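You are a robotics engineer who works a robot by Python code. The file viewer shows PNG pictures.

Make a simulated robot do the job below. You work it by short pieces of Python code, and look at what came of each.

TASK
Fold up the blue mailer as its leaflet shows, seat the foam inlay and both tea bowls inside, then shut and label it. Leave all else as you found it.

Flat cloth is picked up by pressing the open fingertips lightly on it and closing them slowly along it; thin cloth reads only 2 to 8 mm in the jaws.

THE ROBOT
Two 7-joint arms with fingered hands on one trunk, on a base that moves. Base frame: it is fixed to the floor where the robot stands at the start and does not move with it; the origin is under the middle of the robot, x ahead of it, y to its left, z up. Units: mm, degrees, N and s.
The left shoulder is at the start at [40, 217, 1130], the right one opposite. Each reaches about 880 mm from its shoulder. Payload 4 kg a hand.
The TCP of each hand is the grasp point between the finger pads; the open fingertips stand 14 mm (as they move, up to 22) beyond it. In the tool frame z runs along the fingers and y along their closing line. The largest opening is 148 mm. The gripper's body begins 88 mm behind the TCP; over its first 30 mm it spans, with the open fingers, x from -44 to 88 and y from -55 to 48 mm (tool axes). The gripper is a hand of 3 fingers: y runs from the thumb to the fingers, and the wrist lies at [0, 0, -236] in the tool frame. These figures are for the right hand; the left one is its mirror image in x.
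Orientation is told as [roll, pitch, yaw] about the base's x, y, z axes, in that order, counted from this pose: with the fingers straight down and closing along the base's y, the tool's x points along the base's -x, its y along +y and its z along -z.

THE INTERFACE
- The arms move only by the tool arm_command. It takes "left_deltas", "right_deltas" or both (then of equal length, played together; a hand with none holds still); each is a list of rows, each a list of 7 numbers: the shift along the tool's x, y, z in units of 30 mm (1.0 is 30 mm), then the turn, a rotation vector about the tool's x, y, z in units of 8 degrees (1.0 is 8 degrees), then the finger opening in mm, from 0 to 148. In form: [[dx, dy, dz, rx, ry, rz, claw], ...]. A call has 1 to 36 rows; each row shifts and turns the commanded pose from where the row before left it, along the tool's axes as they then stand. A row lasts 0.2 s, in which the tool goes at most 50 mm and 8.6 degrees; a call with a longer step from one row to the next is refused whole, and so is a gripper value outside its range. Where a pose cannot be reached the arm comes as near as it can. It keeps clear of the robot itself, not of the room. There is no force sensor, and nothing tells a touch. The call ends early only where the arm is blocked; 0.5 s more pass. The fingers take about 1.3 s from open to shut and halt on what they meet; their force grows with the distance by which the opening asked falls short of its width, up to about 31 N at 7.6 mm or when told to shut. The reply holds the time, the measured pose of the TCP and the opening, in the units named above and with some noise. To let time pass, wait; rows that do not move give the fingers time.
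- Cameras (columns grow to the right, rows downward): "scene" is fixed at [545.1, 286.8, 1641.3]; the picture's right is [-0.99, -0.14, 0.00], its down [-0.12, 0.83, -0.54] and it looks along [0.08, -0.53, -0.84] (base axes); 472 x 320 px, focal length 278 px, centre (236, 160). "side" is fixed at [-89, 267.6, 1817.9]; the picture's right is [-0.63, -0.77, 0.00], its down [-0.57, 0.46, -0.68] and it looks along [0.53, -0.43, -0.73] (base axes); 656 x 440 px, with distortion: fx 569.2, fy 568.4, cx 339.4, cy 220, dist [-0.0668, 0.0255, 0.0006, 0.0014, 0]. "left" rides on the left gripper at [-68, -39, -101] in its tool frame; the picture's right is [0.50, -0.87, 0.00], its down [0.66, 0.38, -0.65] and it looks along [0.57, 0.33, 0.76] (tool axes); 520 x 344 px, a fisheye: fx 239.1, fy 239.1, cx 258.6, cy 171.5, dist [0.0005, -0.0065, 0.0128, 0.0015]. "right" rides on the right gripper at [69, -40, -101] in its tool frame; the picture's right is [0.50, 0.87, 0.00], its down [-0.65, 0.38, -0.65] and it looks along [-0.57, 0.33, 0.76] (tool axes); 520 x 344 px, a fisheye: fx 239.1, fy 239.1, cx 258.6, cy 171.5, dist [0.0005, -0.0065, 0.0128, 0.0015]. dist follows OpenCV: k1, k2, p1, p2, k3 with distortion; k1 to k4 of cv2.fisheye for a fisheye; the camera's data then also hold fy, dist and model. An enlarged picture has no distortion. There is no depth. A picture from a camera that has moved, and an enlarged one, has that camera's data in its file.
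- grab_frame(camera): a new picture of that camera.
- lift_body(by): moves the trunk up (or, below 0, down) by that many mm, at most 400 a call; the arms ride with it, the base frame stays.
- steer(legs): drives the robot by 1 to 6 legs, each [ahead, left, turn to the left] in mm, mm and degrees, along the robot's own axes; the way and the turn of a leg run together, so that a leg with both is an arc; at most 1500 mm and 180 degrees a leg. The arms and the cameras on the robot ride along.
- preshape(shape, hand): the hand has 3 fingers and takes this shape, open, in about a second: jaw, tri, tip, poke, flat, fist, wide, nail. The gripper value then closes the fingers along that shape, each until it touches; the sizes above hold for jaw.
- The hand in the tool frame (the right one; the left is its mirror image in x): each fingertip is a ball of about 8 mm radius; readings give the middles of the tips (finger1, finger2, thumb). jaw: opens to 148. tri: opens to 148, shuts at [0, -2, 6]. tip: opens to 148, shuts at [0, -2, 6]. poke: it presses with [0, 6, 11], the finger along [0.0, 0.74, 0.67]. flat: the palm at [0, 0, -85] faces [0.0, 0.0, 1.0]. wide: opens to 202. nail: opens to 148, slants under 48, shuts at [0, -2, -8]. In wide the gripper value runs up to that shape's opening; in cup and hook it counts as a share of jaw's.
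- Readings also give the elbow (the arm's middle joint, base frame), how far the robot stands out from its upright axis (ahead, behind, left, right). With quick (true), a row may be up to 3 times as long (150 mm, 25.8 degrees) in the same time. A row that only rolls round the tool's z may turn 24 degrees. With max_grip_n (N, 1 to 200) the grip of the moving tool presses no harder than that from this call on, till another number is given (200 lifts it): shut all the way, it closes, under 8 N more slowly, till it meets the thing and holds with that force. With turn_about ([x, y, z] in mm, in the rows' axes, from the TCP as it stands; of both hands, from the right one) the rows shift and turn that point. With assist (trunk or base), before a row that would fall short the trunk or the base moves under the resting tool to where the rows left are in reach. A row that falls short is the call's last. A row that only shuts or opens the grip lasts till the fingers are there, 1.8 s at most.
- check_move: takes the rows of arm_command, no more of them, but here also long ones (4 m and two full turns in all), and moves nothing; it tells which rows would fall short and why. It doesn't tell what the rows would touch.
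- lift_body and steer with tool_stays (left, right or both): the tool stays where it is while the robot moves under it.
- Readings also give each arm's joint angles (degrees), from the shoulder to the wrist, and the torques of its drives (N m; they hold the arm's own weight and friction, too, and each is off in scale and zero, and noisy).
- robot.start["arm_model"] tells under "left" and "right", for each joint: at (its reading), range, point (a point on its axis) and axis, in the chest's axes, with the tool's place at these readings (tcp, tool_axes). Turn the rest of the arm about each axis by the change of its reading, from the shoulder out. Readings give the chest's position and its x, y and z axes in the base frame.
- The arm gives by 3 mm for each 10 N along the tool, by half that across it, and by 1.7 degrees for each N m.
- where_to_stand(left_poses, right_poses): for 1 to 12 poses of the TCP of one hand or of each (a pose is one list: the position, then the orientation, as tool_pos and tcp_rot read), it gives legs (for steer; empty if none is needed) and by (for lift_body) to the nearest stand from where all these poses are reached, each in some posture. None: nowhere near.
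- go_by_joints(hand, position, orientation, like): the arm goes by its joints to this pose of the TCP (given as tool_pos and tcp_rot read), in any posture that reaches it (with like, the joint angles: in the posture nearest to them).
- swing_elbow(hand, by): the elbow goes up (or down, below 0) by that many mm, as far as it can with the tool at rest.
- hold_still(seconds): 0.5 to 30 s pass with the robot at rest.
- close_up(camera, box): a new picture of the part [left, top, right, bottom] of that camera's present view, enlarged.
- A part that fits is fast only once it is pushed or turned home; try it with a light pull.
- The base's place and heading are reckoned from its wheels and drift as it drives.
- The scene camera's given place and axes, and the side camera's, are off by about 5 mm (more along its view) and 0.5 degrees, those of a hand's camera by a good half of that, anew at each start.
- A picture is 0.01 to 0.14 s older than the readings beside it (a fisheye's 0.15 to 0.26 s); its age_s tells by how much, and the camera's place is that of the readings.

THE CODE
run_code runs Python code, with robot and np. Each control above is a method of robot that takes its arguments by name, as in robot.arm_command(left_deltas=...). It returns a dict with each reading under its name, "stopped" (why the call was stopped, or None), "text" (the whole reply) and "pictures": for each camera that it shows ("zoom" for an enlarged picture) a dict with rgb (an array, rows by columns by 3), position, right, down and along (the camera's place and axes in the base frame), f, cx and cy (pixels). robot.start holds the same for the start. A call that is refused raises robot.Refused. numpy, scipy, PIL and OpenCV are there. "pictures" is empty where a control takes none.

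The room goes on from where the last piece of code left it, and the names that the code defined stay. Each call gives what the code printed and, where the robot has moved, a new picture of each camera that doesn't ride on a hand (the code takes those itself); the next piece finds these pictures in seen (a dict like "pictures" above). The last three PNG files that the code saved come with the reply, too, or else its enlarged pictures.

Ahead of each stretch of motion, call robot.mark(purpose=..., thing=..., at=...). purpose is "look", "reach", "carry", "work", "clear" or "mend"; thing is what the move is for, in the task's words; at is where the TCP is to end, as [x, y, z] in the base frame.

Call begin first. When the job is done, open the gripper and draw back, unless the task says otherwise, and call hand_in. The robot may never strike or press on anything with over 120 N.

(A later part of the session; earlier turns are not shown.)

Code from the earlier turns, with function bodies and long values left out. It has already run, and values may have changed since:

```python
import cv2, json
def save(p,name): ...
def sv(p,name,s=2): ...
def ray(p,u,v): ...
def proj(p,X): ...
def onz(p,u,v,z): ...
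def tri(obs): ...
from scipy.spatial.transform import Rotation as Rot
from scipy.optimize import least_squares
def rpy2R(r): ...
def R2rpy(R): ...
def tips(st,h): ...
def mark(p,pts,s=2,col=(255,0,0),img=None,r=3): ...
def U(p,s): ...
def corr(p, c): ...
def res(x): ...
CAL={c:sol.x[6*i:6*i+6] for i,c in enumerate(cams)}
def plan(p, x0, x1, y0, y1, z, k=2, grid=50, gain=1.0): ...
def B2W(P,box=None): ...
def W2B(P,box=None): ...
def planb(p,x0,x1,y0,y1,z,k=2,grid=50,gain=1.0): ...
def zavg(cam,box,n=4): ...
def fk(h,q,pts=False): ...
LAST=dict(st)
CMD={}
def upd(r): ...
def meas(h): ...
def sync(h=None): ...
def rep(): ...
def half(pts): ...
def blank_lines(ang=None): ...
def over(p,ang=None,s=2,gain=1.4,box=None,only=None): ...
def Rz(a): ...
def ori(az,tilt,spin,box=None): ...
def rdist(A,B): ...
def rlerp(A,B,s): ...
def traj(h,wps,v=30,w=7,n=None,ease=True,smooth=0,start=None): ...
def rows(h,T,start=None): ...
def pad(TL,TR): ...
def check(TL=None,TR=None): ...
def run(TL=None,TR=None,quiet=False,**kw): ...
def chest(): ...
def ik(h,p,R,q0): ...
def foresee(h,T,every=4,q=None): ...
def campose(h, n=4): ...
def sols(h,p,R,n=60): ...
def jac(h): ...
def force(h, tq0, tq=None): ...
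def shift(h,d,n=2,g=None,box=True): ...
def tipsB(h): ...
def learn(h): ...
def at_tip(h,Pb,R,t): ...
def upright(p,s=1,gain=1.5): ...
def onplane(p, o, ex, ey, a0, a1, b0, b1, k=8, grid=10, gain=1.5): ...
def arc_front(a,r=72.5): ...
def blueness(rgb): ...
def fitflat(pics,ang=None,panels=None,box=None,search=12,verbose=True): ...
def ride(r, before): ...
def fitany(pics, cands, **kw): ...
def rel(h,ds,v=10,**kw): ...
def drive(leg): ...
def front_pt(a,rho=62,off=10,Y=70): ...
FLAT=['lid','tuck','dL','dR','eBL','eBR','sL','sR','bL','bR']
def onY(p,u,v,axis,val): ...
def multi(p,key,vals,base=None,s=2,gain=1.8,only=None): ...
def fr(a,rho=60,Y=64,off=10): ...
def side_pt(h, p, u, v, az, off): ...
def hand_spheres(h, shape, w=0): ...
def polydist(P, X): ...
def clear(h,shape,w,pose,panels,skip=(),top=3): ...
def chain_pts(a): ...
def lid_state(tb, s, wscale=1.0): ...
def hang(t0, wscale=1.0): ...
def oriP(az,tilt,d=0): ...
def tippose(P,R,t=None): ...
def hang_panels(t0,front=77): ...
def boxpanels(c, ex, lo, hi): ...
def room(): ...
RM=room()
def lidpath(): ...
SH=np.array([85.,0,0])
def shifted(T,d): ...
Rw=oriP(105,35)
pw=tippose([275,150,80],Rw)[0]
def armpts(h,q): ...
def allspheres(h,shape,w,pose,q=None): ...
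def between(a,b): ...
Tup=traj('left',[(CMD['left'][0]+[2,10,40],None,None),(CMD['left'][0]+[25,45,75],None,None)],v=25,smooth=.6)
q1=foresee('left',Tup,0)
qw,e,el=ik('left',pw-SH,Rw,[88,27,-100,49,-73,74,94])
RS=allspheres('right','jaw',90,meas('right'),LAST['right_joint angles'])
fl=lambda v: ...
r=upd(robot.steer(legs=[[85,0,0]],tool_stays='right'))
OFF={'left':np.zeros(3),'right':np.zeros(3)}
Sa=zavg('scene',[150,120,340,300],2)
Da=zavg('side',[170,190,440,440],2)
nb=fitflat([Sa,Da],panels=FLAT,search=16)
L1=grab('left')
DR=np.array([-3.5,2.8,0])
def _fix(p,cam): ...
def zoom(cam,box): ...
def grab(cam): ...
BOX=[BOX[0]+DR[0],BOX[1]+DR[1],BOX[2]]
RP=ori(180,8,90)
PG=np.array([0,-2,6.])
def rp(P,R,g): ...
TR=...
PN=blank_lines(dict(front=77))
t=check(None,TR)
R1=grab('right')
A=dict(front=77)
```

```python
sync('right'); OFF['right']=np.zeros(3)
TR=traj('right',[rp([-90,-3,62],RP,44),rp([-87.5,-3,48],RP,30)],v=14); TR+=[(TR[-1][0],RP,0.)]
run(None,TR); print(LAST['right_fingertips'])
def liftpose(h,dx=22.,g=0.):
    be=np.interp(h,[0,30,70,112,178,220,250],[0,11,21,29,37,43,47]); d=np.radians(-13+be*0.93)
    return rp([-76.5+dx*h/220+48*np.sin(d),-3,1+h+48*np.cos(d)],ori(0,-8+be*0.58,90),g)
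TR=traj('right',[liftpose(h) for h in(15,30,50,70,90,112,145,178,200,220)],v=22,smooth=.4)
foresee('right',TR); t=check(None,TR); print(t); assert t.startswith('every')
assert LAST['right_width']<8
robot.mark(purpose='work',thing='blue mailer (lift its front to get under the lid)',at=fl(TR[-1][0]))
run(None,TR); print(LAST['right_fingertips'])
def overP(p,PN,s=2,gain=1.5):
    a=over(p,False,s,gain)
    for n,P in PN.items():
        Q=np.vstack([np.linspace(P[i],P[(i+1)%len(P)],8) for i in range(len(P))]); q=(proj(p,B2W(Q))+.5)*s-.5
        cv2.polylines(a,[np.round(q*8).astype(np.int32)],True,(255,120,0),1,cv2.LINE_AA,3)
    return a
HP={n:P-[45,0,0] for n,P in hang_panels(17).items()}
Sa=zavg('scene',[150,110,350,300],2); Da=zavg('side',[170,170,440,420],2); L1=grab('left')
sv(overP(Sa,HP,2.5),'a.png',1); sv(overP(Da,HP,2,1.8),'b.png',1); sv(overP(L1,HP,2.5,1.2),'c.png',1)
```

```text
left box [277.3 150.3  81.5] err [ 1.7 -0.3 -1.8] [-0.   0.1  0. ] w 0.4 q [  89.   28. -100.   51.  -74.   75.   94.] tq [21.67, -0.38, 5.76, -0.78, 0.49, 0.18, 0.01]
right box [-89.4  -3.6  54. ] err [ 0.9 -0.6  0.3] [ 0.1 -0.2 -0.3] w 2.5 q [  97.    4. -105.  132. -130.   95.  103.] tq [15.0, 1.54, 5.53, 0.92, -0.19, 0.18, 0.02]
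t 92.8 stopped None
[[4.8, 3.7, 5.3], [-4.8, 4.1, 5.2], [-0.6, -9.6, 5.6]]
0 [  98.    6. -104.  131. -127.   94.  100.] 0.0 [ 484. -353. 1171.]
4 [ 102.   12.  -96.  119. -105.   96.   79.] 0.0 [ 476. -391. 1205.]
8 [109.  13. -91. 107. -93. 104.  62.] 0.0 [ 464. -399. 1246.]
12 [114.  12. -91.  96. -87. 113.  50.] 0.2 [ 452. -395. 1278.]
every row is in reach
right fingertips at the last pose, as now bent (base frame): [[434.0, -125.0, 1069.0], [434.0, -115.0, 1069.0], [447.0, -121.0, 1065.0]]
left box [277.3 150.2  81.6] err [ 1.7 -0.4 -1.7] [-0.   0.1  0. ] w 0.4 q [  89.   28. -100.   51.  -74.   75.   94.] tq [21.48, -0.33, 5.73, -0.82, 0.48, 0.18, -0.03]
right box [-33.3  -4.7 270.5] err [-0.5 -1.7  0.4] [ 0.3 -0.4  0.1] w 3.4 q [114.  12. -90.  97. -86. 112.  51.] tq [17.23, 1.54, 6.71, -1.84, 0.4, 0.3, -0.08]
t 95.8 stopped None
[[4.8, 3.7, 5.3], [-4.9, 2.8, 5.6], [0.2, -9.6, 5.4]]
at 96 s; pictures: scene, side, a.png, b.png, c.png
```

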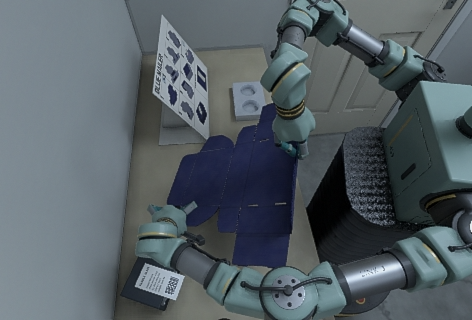

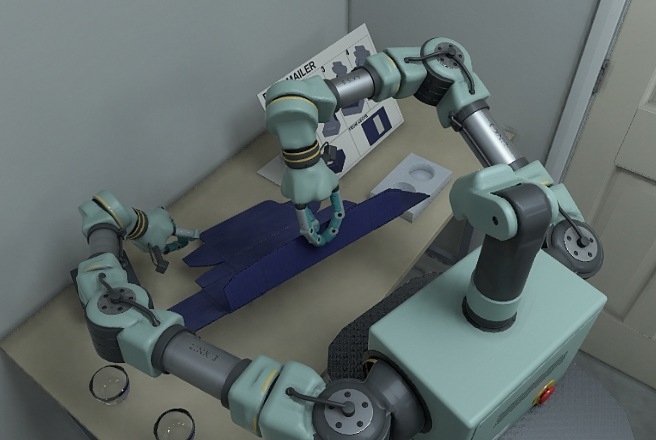

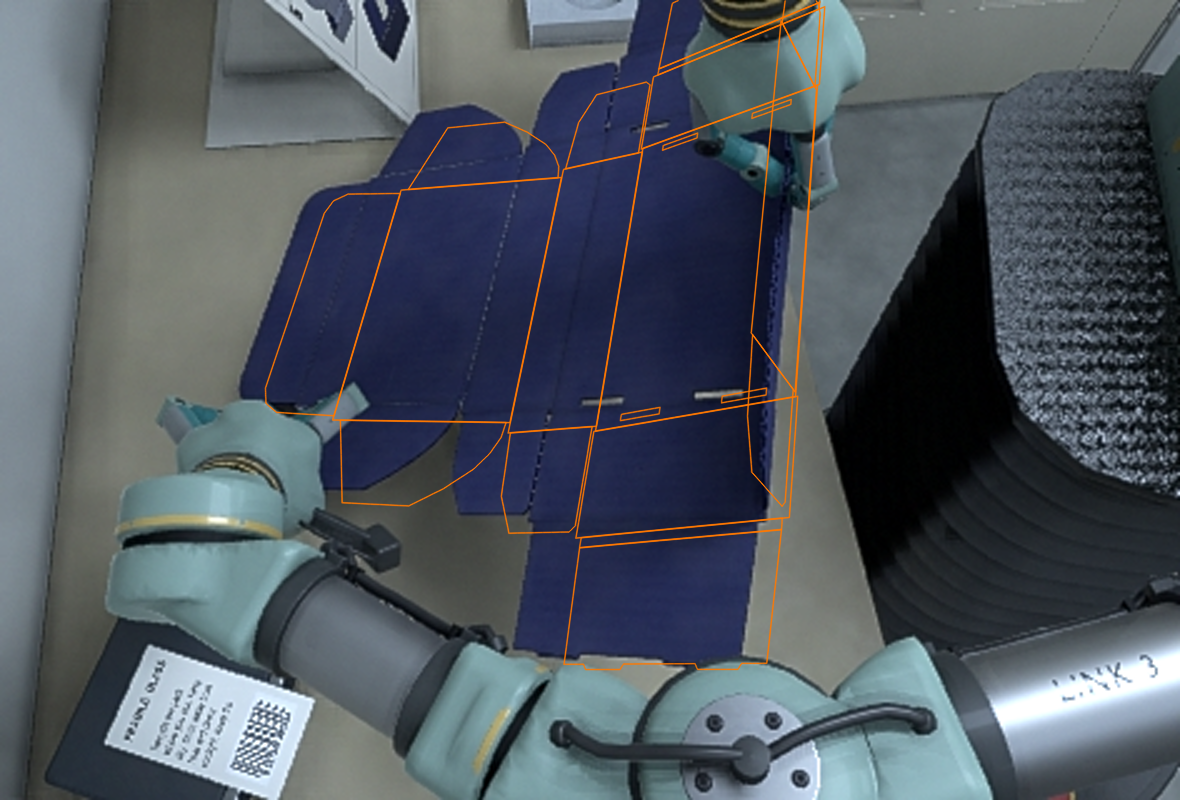

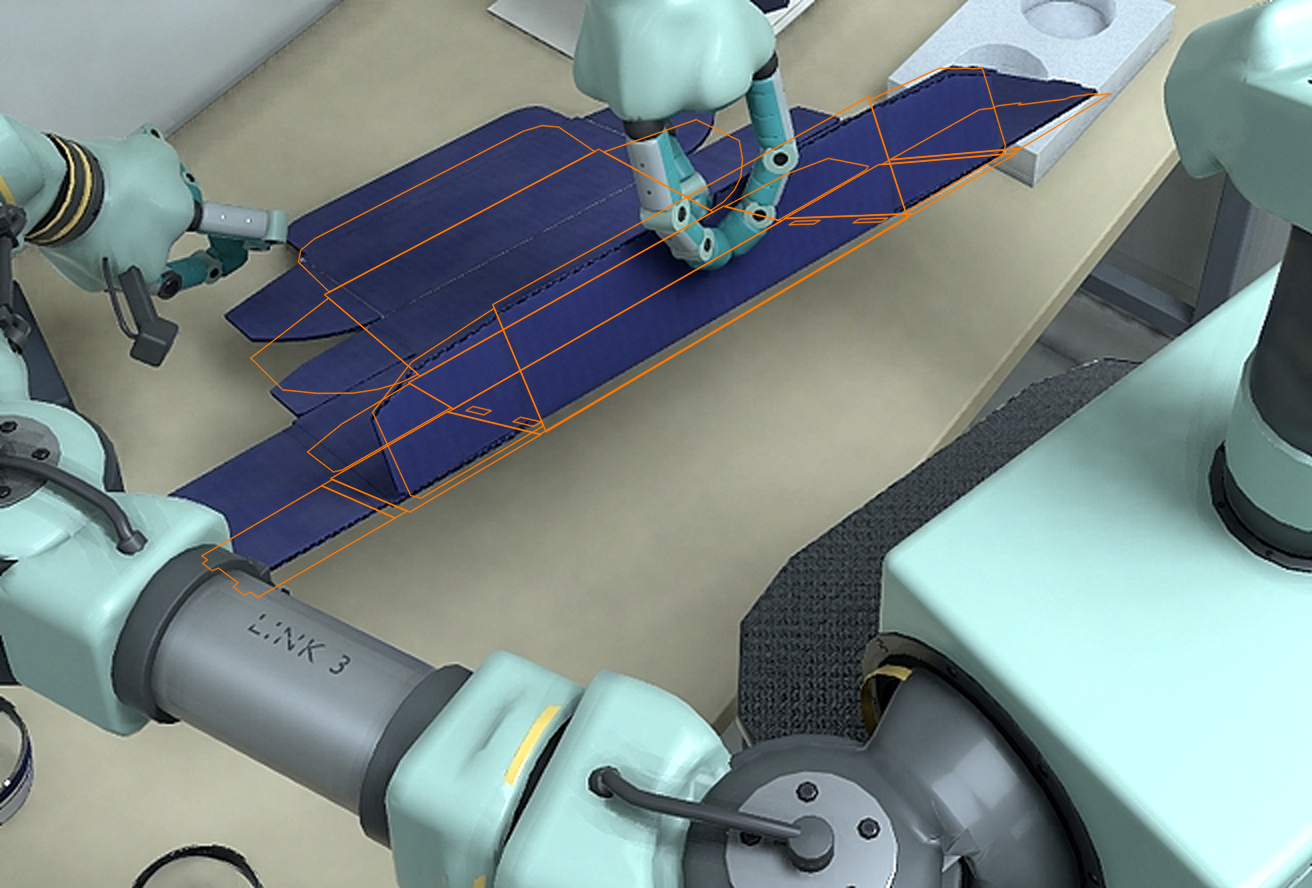

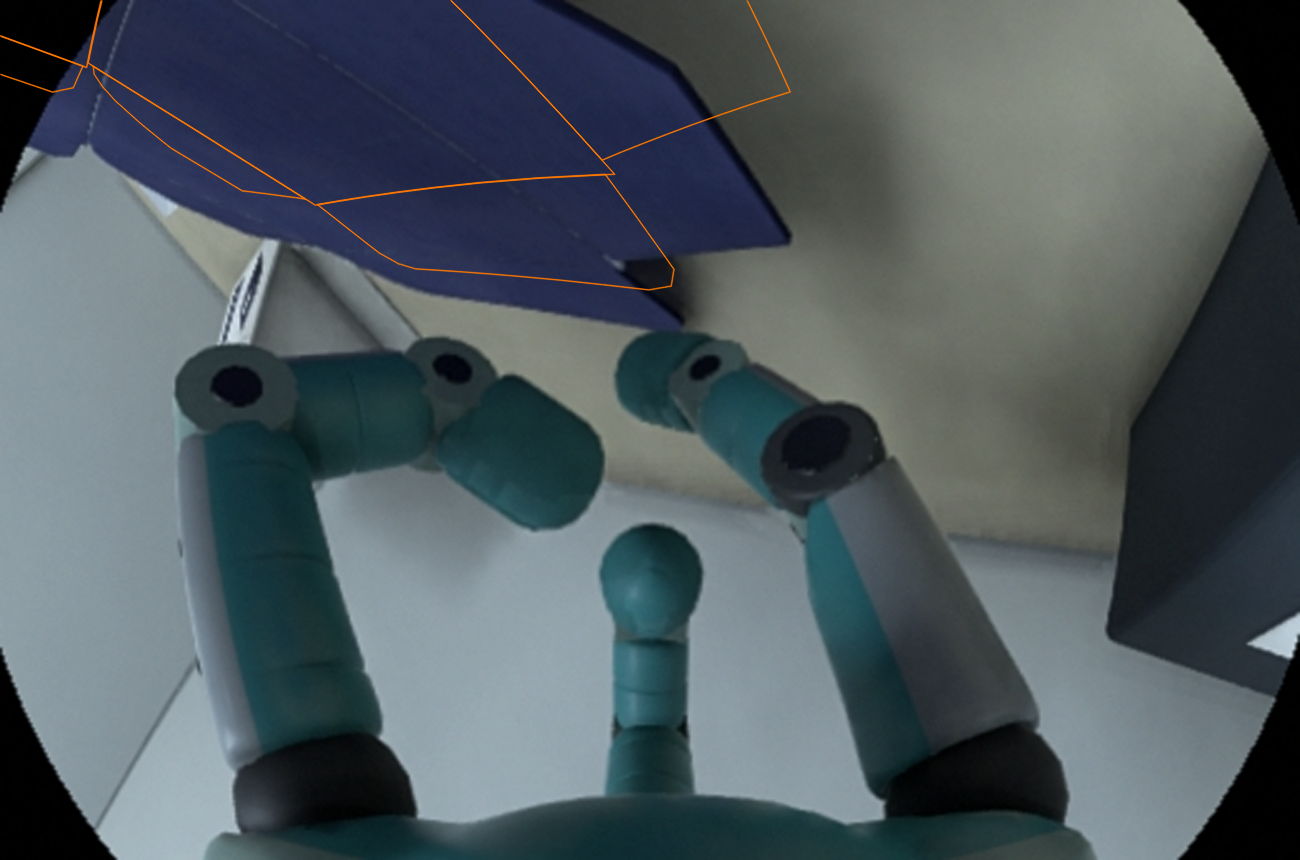

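```python
def panelT(ang=None):
    A=dict(front=0,back=0,eFL=0,eFR=0,eBL=0,eBR=0,sL=0,sR=0,aL=0,aR=0,bL=0,bR=0,lid=0,dL=0,dR=0,tuck=0); A.update(ang or {})
    def H(p,ax,a):
        R=Rot.from_rotvec(np.array(ax,float)*np.radians(a)).as_matrix(); T=np.eye(4); T[:3,:3]=R; p=np.array([p[0],p[1],1.25]); T[:3,3]=p-R@p; return T
    T={'base':np.eye(4)}
    for n,sx in(('front',-1),('back',1)):
        T[n]=H((sx*76.5,0),(0,-sx,0),A[n])
        for m,sy in(('L',1),('R',-1)): k='e'+n[0].upper()+m; T[k]=T[n]@H((0,sy*114.5),(sy,0,0),A[k])
    T['lid']=T['back']@H((149.5,0),(0,-1,0),A['lid']); T['tuck']=T['lid']@H((298,0),(0,-1,0),A['tuck'])
    for m,sy in(('L',1),('R',-1)):
        T['d'+m]=T['lid']@H((0,sy*106.5),(sy,0,0),A['d'+m]); T['s'+m]=H((0,sy*118),(sy,0,0),A['s'+m])
        T['a'+m]=T['s'+m]@H((0,sy*191),(sy,0,0),A['a'+m]); T['b'+m]=T['a'+m]@H((0,sy*197.5),(sy,0,0),A['b'+m])
    return T
POSE=['x','y','z','roll','pitch','yaw']
def baseT(A):
    T=np.eye(4); T[:3,:3]=Rot.from_euler('xyz',[A.get('roll',0),A.get('pitch',0),A.get('yaw',0)],degrees=True).as_matrix(); T[:3,3]=[A.get('x',0),A.get('y',0),A.get('z',0)]; return T
def pt(A,n,x,y,z=1.25): return (baseT(A)@panelT({k:v for k,v in A.items() if k not in POSE})[n]@[x,y,z,1])[:3]
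FLATP={n:P[:,:2] for n,P in blank_lines().items()}
def panels(A):
    T=panelT({k:v for k,v in A.items() if k not in POSE}); B=baseT(A)
    return {n:(np.c_[P,np.full(len(P),1.25),np.ones(len(P))]@(B@T['base' if n.startswith('slot') else n]).T)[:,:3] for n,P in FLATP.items()}
def fitpts(A,free,obs,prior=20):
    A=dict(A); x0=np.array([A.get(k,0) for k in free],float)
    def res(x):
        A.update(zip(free,x)); r=[]
        for (n,a,b),(p,u,v) in obs:
            X=B2W(pt(A,n,a,b)); r+=list((proj(p,X)[0]-[u,v])/p['f']*np.linalg.norm(X-p['position']))
        return np.r_[r,(x-x0)/prior]
    s=least_squares(res,x0,loss='soft_l1',f_scale=1.5); r=res(s.x)[:2*len(obs)].reshape(-1,2)
    print({k:round(float(A[k]),1) for k in free},'res mm',np.linalg.norm(r,axis=1)); return A
s=U(Sa,2.5); d=U(Da,2); l=U(L1,2.5)
obs=[(('base',40,111.2),s(602,402)),(('base',-40,111.2),s(718,395)),(('base',40,-111.2),s(650,127)),
(('dL',269,170.5),l(790,240)),(('dL',214,170.5),l(673,66)),(('dL',269,170.5),d(225,316)),(('dL',214,170.5),d(248,340)),
(('eBL',131,187),s(458,514)),(('eBL',131,187),d(296,414)),(('eBL',143.5,161),d(271,392)),(('bL',70.5,268.5),s(514,650)),(('bL',-70.5,268.5),s(741,656)),
(('lid',149.5,106.5),s(458,415)),(('lid',298,106.5),l(606,262)),(('dR',269,-170.5),s(423,113)),(('dR',214,-170.5),s(471,104)),(('eFL',-131,187),d(373,413)),(('eFR',-131,-187),d(985,69))]
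AH=fitpts(dict(front=77,pitch=30,z=180,x=10),POSE+['back','lid','sL','front'],obs)
print('lid corner',pt(AH,'lid',298,103),'tuck far',pt(AH,'tuck',365,83),pt(AH,'tuck',365,-83),'front crease',pt(AH,'base',-76.5,0))
sv(overP(Sa,panels(AH),2.5),'a.png',1); sv(overP(L1,panels(AH),2.5,1.2),'c.png',1)
```

```text
{'x': 20.9, 'y': 1.6, 'z': 176.1, 'roll': -0.1, 'pitch': 32.5, 'yaw': -0.3, 'back': 2.6, 'lid': 3.5, 'sL': 0.7, 'front': 71.0} res mm [ 1.   1.6  0.6  0.6  1.5  0.2  3.3  2.6 17.  25.8  0.4  3.7  9.6  5.6
  5.5  0.5  1.3  0.5]
lid corner [283.1 103.1  33.8] tuck far [343.   82.8   4.1] [342.2 -83.2   4.3] front crease [-42.9   2.  218.2]
at 96 s; pictures: a.png, c.png
```

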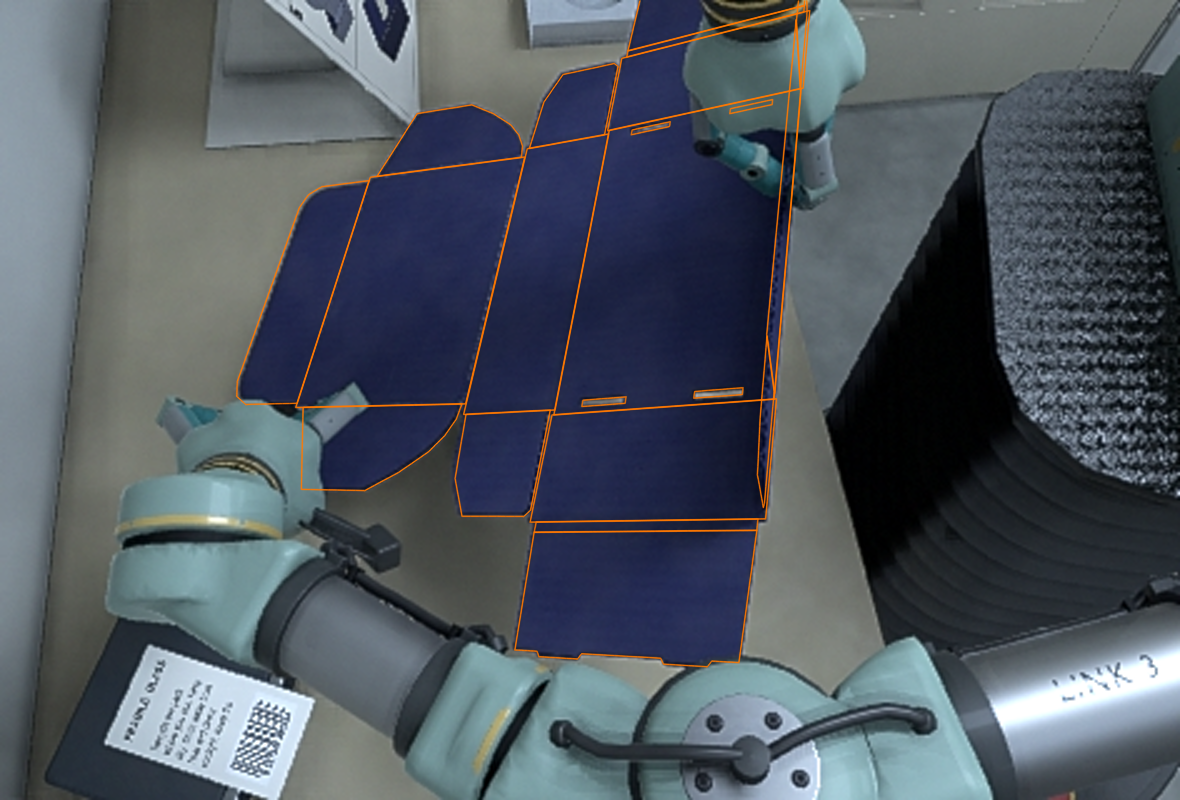

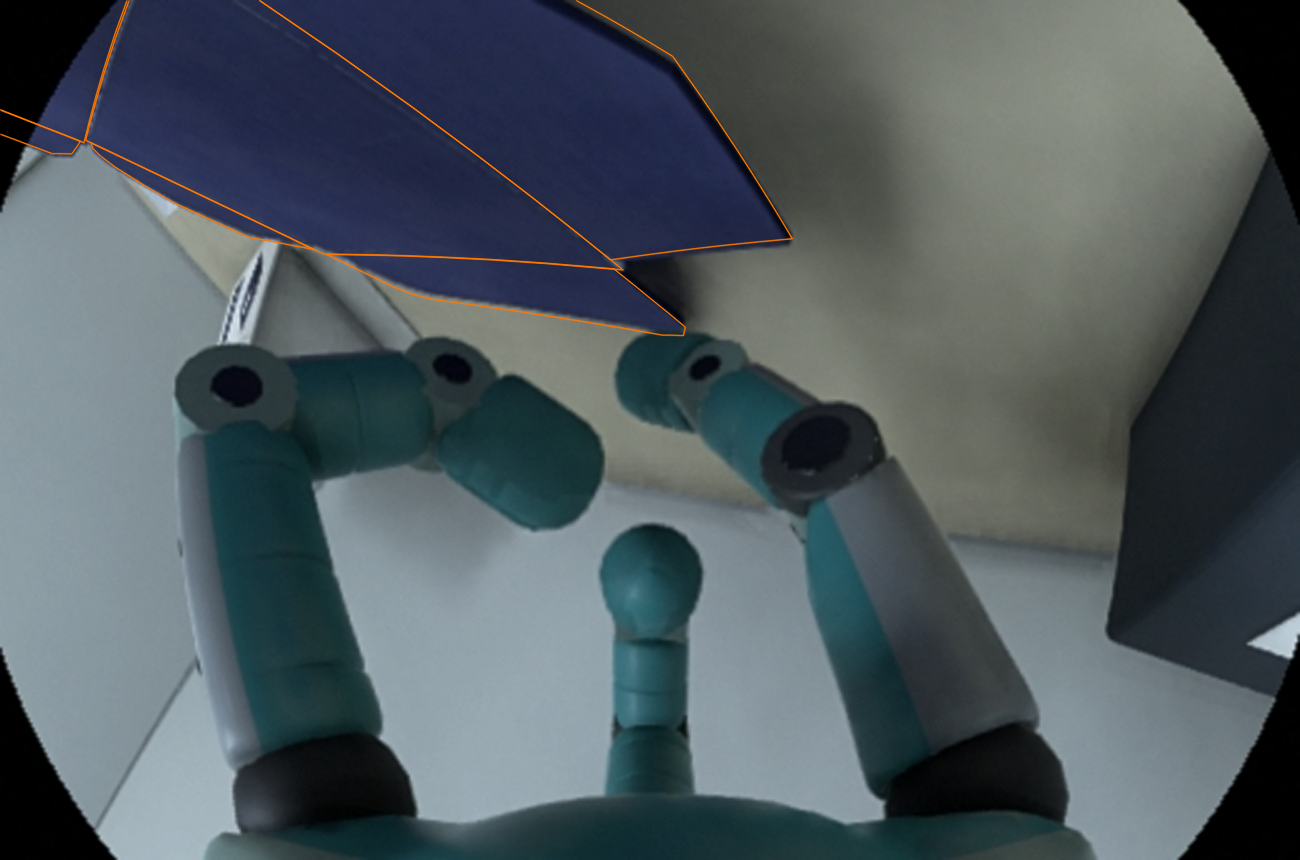

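```python
RM=room()
AH2=dict(AH); AH2['x']-=28; HP=panels(AH2); SHO=np.array([118,85,1129])
for az,tl,d_ in((105,35,0),(100,35,0),(95,35,0),(105,42,0),(100,42,0),(105,35,-12),(110,35,-15)):
    R=oriP(az,tl,d_)
    for X,z in((272,13),(277,12)):
        print(az,tl,d_,X,[clear('left','poke',0,tippose([X,Y,z],R),{**HP,**RM},top=1)[0] for Y in(135,110,88)],np.linalg.norm(tippose([X,88,z],R)[0]-236*R[:,2]-SHO).round(0))
```

```text
105 35 0 272 [(-3.2, 'Bd', 'dL'), (-3.1, 'Bd', 'lid'), (-9.8, 'cam', 'dL')] 610.0
105 35 0 277 [(-1.8, 'Bd', 'dL'), (-1.8, 'Bd', 'lid'), (-8.5, 'cam', 'dL')] 615.0
100 35 0 272 [(-3.4, 'Bd', 'dL'), (-3.4, 'Bd', 'lid'), (-5.7, 'cam', 'dL')] 622.0
100 35 0 277 [(-2.1, 'Bd', 'dL'), (-2.1, 'Bd', 'lid'), (-4.8, 'cam', 'dL')] 627.0
95 35 0 272 [(-3.5, 'Bd', 'dL'), (-3.5, 'Bd', 'dL'), (-3.5, 'Bd', 'lid')] 634.0
95 35 0 277 [(-2.2, 'Bd', 'dL'), (-2.2, 'Bd', 'dL'), (-2.2, 'Bd', 'lid')] 639.0
105 42 0 272 [(-4.1, 'Bd', 'dL'), (-4.1, 'Bd', 'dL'), (-8.7, 'cam', 'dL')] 610.0
105 42 0 277 [(-2.8, 'Bd', 'dL'), (-2.8, 'Bd', 'dL'), (-11.1, 'cam', 'dL')] 615.0
100 42 0 272 [(-4.2, 'Bd', 'dL'), (-4.2, 'Bd', 'dL'), (-5.2, 'cam', 'dL')] 623.0
100 42 0 277 [(-2.9, 'Bd', 'dL'), (-2.8, 'Bd', 'dL'), (-5.4, 'cam', 'dL')] 628.0
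105 35 -12 272 [(-9.5, 'Bd', 'dL'), (-9.5, 'Bd', 'dL'), (-9.5, 'Bd', 'lid')] 610.0
105 35 -12 277 [(-8.2, 'Bd', 'dL'), (-8.2, 'Bd', 'dL'), (-8.1, 'Bd', 'lid')] 615.0
110 35 -15 272 [(-9.8, 'Bm', 'dL'), (-9.8, 'Bm', 'lid'), (-10.1, 'cam', 'dL')] 599.0
110 35 -15 277 [(-9.6, 'Bd', 'dL'), (-9.6, 'Bd', 'lid'), (-11.6, 'cam', 'dL')] 604.0
at 96 s; pictures: none, as the robot has not moved
```

```python
def hangA(h,xfc):
    A=dict(AH)
    def f(p):
        A['pitch']=p; A['x']=xfc+76.5*np.cos(np.radians(p)); A['z']=h-76.5*np.sin(np.radians(p)); return pt(A,'tuck',365,0)[2]-2.5
    from scipy.optimize import brentq
    f(brentq(f,0,50)); return A
out=[]
for h,xfc in((218,-71),(190,-76),(165,-80)):
    A=hangA(h,xfc); HP={k:v for k,v in panels(A).items() if k in('dL','lid','tuck')}; c=pt(A,'lid',298,103); print(h,c,A['pitch'])
    for az in(100,110,120):
      for tl in(25,33,41):
        for d_ in(0,12,24,36):
          R=oriP(az,tl,d_)
          for dx in(4,10,16,22):
            X=c[0]+dx; z=12
            rch=np.linalg.norm(tippose([X,88,z],R)[0]-236*R[:,2]-SHO)
            if rch>628: continue
            cl=min(clear('left','poke',0,tippose([X,Y,z],R),HP,top=1)[0] for Y in(120,87))
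            out.append((cl[0],cl[1:],h,az,tl,d_,dx,round(rch)))
out.sort(reverse=True)
for o in out[:14]: print(o)
```

```text
218 [254.5 103.1  32.5] 32.83306023496263
190 [261.9 103.1  28.2] 28.74248135118568
165 [267.2 103.   24.3] 25.203553272502063
(1.3, ('Td', 'tuck'), 218, 100, 33, 12, 16, 620)
(0.5, ('Tp', 'dL'), 165, 100, 41, 0, 4, 622)
(-0.0, ('Bd', 'dL'), 190, 100, 33, 0, 10, 622)
(-0.4, ('Td', 'tuck'), 218, 100, 25, 12, 16, 622)
(-0.5, ('Tt', 'tuck'), 218, 100, 41, 24, 22, 627)
(-0.9, ('Tm', 'dL'), 165, 100, 33, 0, 4, 621)
(-1.0, ('Td', 'tuck'), 218, 100, 33, 24, 22, 626)
(-1.1, ('Td', 'tuck'), 190, 110, 33, 0, 16, 606)
(-1.2, ('Td', 'tuck'), 190, 100, 33, 12, 16, 628)
(-1.3, ('Td', 'tuck'), 218, 100, 33, 12, 22, 626)
(-1.4, ('cam', 'dL'), 190, 100, 41, 12, 10, 623)
(-1.4, ('Tm', 'dL'), 190, 100, 33, 12, 10, 622)
(-1.6, ('Tp', 'dL'), 218, 110, 33, 12, 22, 604)
(-1.7, ('Td', 'tuck'), 190, 100, 25, 0, 10, 623)
at 96 s; pictures: none, as the robot has not moved
```

```python
learn('left'); OFF['left']=np.array([1.,-.5,-1.5])
def lp(P,R): return (tippose(P,R)[0]-OFF['left'],R,None)
Ri=oriP(100,33,12)
TR=traj('right',[(CMD['right'][0]+Rz(BOX[2])@[-28,0,0],None,None)],n=5)
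TL=traj('left',[lp([280,146,50],Ri),lp([272,132,14],Ri)],v=14,smooth=.6)
TL2=traj('left',[lp([269,87,12.5],Ri)],v=10,start=TL[-1])
HP=panels(hangA(218,-71))
print([clear('left','poke',0,(t[0]+OFF['left'],t[1]),{**HP,**RM},top=1)[0] for t in TL+TL2])
t=check(TL+TL2,TR); print(t); assert t.startswith('every')
robot.mark(purpose='reach',thing='tuck flap of the blue mailer (to raise the back wall)',at=fl(TL2[-1][0]))
run(TL,TR); print(tipsB('left')[2])
L1=grab('left'); Sa=zavg('scene',[150,110,350,300],2); sv(overP(L1,HP,2.5,1.3),'c.png',1); sv(overP(Sa,HP,2.5),'a.png',1)
```

```text
[(40.9, 'Td', 'dL'), (36.0, 'Td', 'dL'), (31.1, 'Tm', 'dL'), (26.0, 'Tm', 'dL'), (17.9, 'Bd', 'dL'), (9.1, 'Bd', 'dL'), (5.1, 'Bd', 'dL'), (4.9, 'Bd', 'dL'), (4.5, 'Bd', 'dL'), (4.0, 'Bd', 'lid'), (1.6, 'Tt', 'tuck'), (1.0, 'Td', 'tuck'), (1.4, 'Td', 'tuck'), (1.5, 'cam', 'dL')]
every row is in reach
left fingertips at the last pose, as now bent (base frame): [[729.0, -32.0, 855.0], [760.0, -21.0, 852.0], [743.0, -39.0, 816.0]]
right fingertips at the last pose, as now bent (base frame): [[406.0, -124.0, 1068.0], [407.0, -114.0, 1068.0], [418.0, -119.0, 1065.0]]
left box [268.4 136.2  20.5] err [-1.8  0.5  0.7] [-0.1 -0.2  0. ] w 0.4 q [  84.   24. -101.   46.  -73.   74.   99.] tq [22.31, 0.6, 5.12, -0.63, 0.44, 0.16, 0.06]
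right box [-61.2  -3.7 270.4] err [-0.4 -0.7  0.3] [ 0.3 -0.4  0.1] w 3.4 q [114.  12. -88. 103. -85. 110.  58.] tq [16.03, 2.08, 6.42, -1.64, 0.24, 0.19, 0.0]
t 98.4 stopped None
[269.2 132.4  15.2]
at 98 s; pictures: scene, side, c.png, a.png
```

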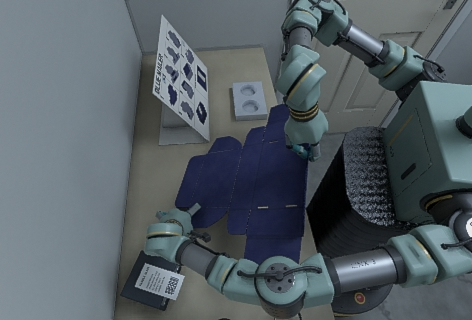

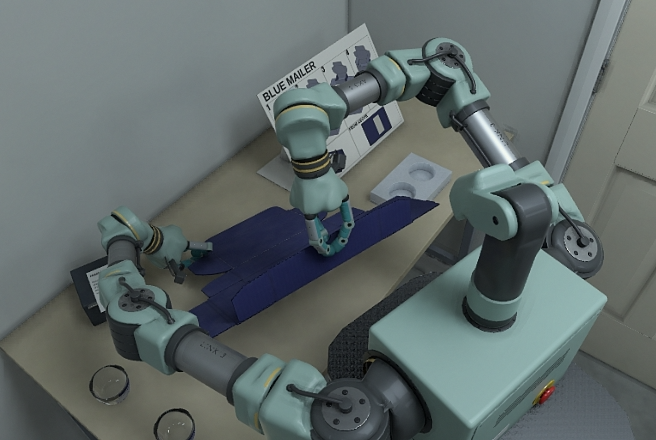

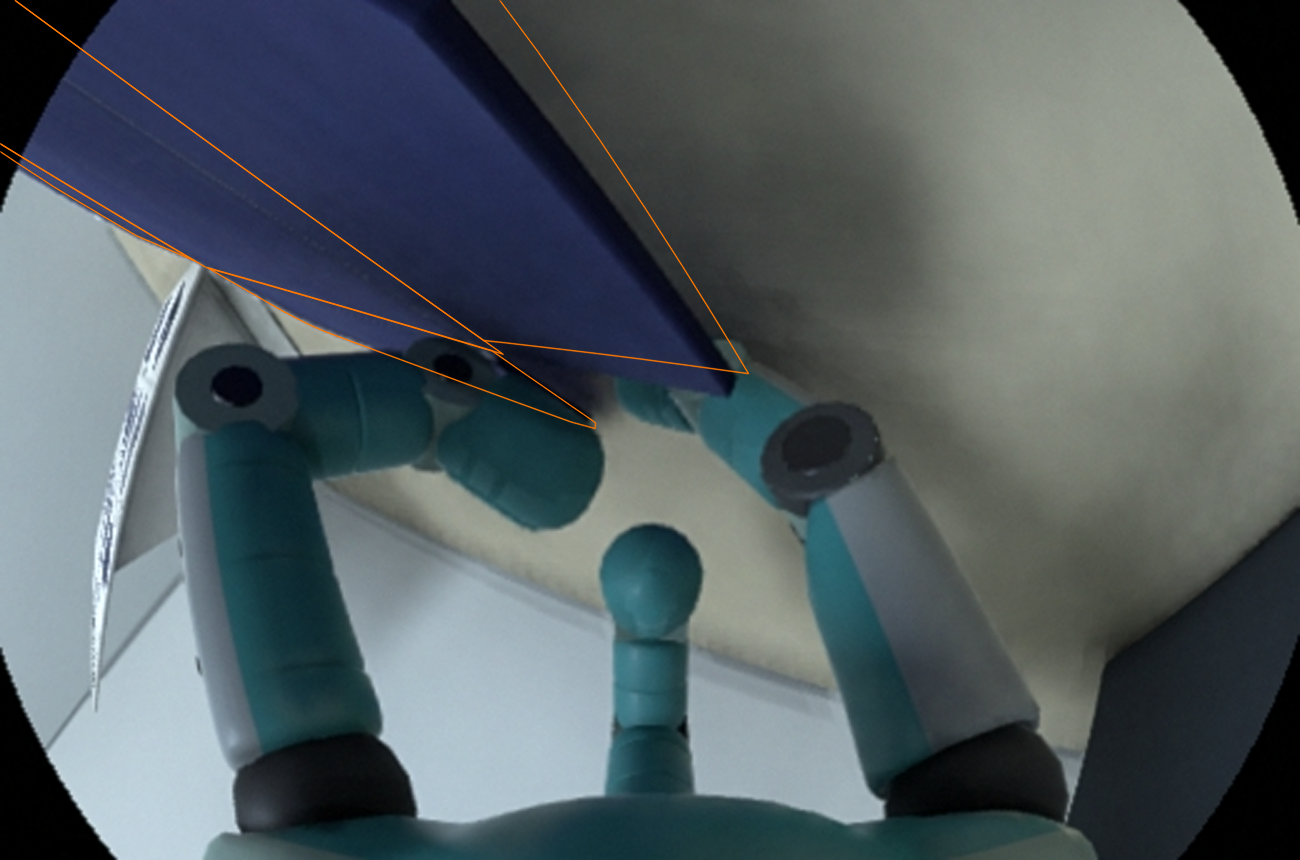

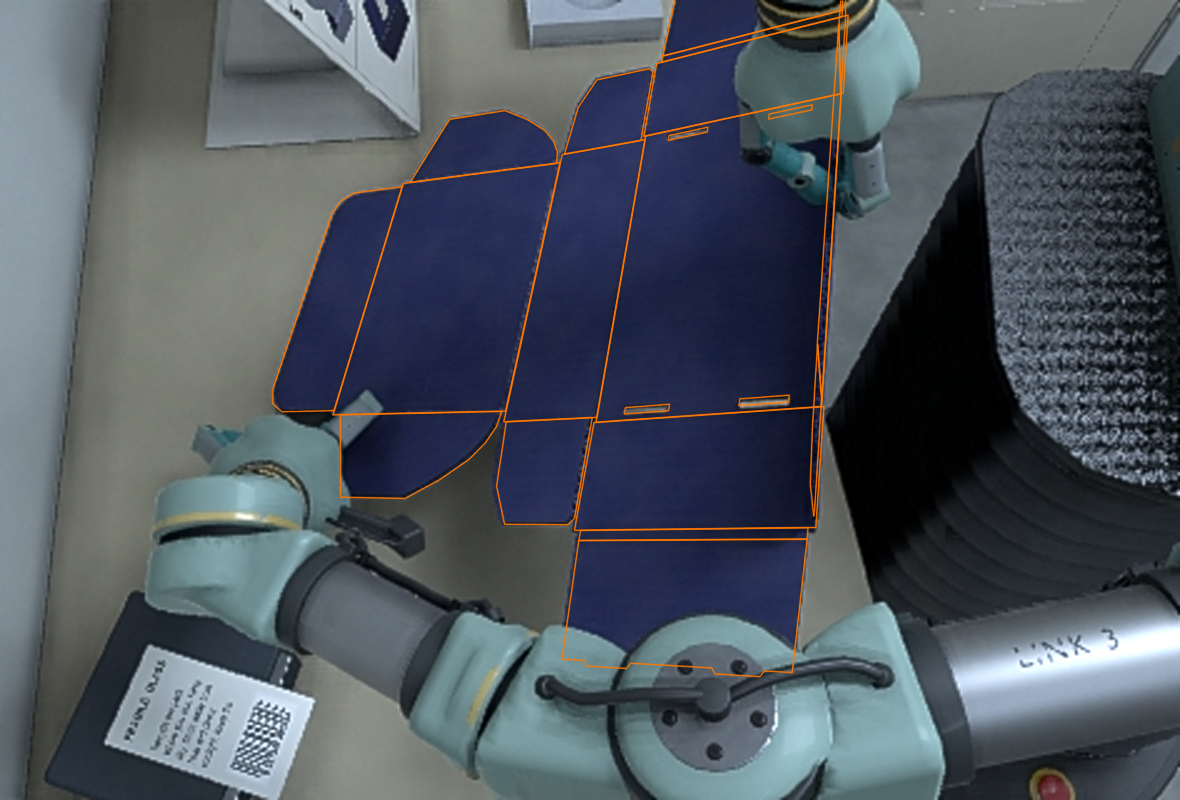

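```python
learn('left')
TL=traj('left',[lp([271,86,12],Ri)],v=10)
run(TL,quiet=True); print(tipsB('left')[2])
L1=grab('left'); sv(overP(L1,HP,2,1.5),'c.png',1)
hs=[200,180,160,135,110,85,60,40,20,8,0]; WR=[];WL=[]
for h in hs:
    u=1-h/218; xfc=-71-5.5*u; be=np.degrees(np.arcsin(max(h-25*u,0)/395))*1.05 if h>0 else 0
    d_=np.radians(-13+be*0.93+2*(h/218))
    # pinch point: as it was gripped, carried by the wall
    WR.append(rp([xfc+48*np.sin(d_)+ (0 if h==0 else 0),-3,1+h+48*np.cos(d_)],ori(0,-8+be*0.70,90),0))
    z=12+18*u**1.5; Lc=392+9*u
    WL.append(lp([xfc+np.sqrt(Lc**2-(h-z-9)**2)+9*np.sin(np.radians(be))-2*(1-u),87,z],oriP(100+19*u,33+14*u,12*(1-u))))
    print(h,W2B(WR[-1][0]),W2B(WL[-1][0]),np.linalg.norm(WL[-1][0]-236*WL[-1][1][:,2]-SHO).round(0))
print(W2B(CMD['right'][0]))
TR=[(p,R,0.) for p,R,g in WR]; TL=[(p,R,0.) for p,R,g in WL]
print(check(TL,TR))
```

```text
[272.6  85.4  12. ]
200 [-56.9  -3.  252.9] [282.3  90.   16. ] 629.0
180 [-60.8  -3.  233.8] [292.1  90.   16.9] 634.0
160 [-64.5  -3.  214.4] [300.6  90.1  17.9] 638.0
135 [-69.2  -3.  189.9] [309.2  90.2  19.6] 641.0
110 [-73.8  -3.  165.1] [315.8  90.2  21.5] 641.0
85 [-78.3  -3.  139.9] [320.5  90.3  23.7] 639.0
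60 [-82.8  -3.  114.6] [323.2  90.3  26.1] 635.0
40 [-86.3  -3.   94.1] [323.9  90.3  28.2] 630.0
20 [-89.5  -3.   73.5] [323.5  90.4  30.4] 624.0
8 [-89.9  -3.   61.4] [323.   90.4  31.8] 620.0
0 [-90.1  -3.   53.4] [322.3  90.4  32.7] 617.0
[-60.9  -3.  270.1]
every row is in reach
left fingertips at the last pose, as now bent (base frame): [[776.0, -31.0, 865.0], [806.0, -16.0, 865.0], [800.0, -43.0, 832.0]]
right fingertips at the last pose, as now bent (base frame): [[380.0, -122.0, 850.0], [381.0, -112.0, 850.0], [393.0, -118.0, 852.0]]
at 100 s; pictures: scene, side, c.png
```

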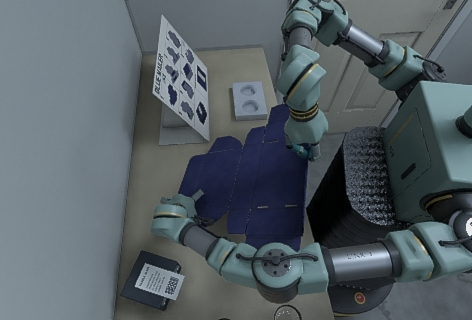

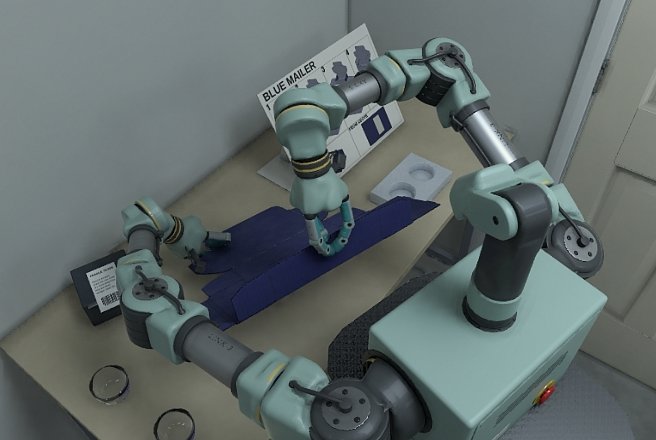

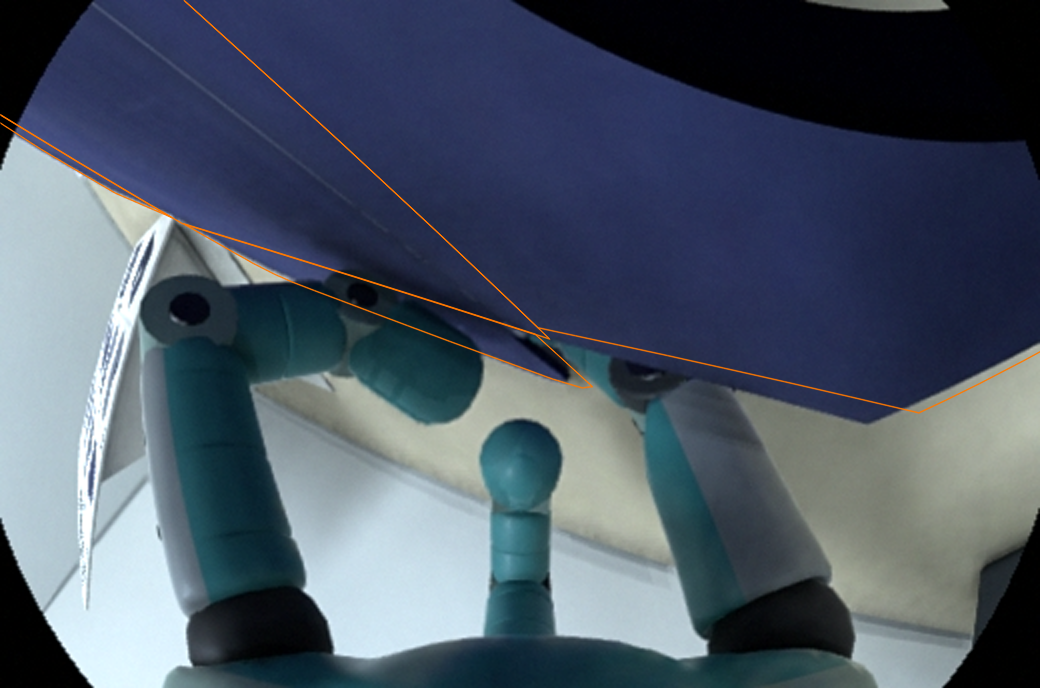

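```python
WR=[];WL=[]
for h in [212,200,182,160,135,110,85,60,40,22,9,2,0]:
    u=1-h/218; xfc=-71-5.5*u; be=np.degrees(np.arcsin(max(h-25*u,0)/395))*1.05 if h>0 else 0
    d_=np.radians(-13+be*0.76)
    WR.append(rp([xfc+48*np.sin(d_),-3,h+0.3+48*np.cos(d_)],ori(0,-8+be*0.70,90),0))
    z=12+18*u**1.3; Lc=393+8*u; k=min(1,u*2.2)
    WL.append(lp([xfc+np.sqrt(Lc**2-(h-z-9)**2)+9*np.sin(np.radians(be))-2*(1-u),86-3*k,z],oriP(100+14*k+4*u,33+12*u,12*(1-u))))
print([np.linalg.norm(w[0]-236*w[1][:,2]-SHO).round(0) for w in WL]); print(W2B(WR[0][0]),W2B(WL[0][0]),W2B(CMD['left'][0]))
TR=[(p,R,0.) for p,R,g in WR]; TL=[(p,R,0.) for p,R,g in WL]
t=check(TL,TR); print(t); assert t.startswith('every')
robot.mark(purpose='work',thing='blue mailer (set its front down, lid on the finger)',at=fl(TR[-1][0]))
run(TL,TR); print(tipsB('left')[2])
Sa=zavg('scene',[150,110,350,300],2); Da=zavg('side',[170,170,440,420],2); L1=grab('left')
A=dict(front=77,back=7,lid=3); 
sv(overP(Sa,panels(A),2.5),'a.png',1); sv(overP(Da,panels(A),2,1.8),'b.png',1); sv(overP(L1,panels(A),2.5,1.2),'c.png',1)
```

```text
[np.float64(625.0), np.float64(627.0), np.float64(629.0), np.float64(629.0), np.float64(627.0), np.float64(626.0), np.float64(627.0), np.float64(628.0), np.float64(626.0), np.float64(624.0), np.float64(622.0), np.float64(621.0), np.float64(621.0)]
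[-60.8  -3.  265.4] [276.8  88.7  15.8] [272.2  88.9  15.7]
every row is in reach
left fingertips at the last pose, as now bent (base frame): [[777.0, -36.0, 866.0], [806.0, -22.0, 866.0], [800.0, -47.0, 832.0]]
right fingertips at the last pose, as now bent (base frame): [[380.0, -122.0, 849.0], [382.0, -112.0, 849.0], [393.0, -118.0, 851.0]]
left box [321.6  87.3  31.9] err [-0.8  1.1 -1. ] [-0.1  0.  -0.1] w 0.4 q [ 79.  22. -92.  47. -70.  55. 108.] tq [22.37, 0.8, 5.55, 0.19, 0.47, 0.01, 0.05]
right box [-89.   -3.4  53.6] err [ 1.1 -0.4  0.9] [-0.  -0.4 -0.1] w 3.4 q [  99.    3. -107.  132. -129.   92.  104.] tq [15.01, 2.29, 5.94, 0.81, -0.02, 0.16, -0.03]
t 103.2 stopped None
[324.   83.   27.5]
at 103 s; pictures: scene, side, a.png, b.png, c.png
```

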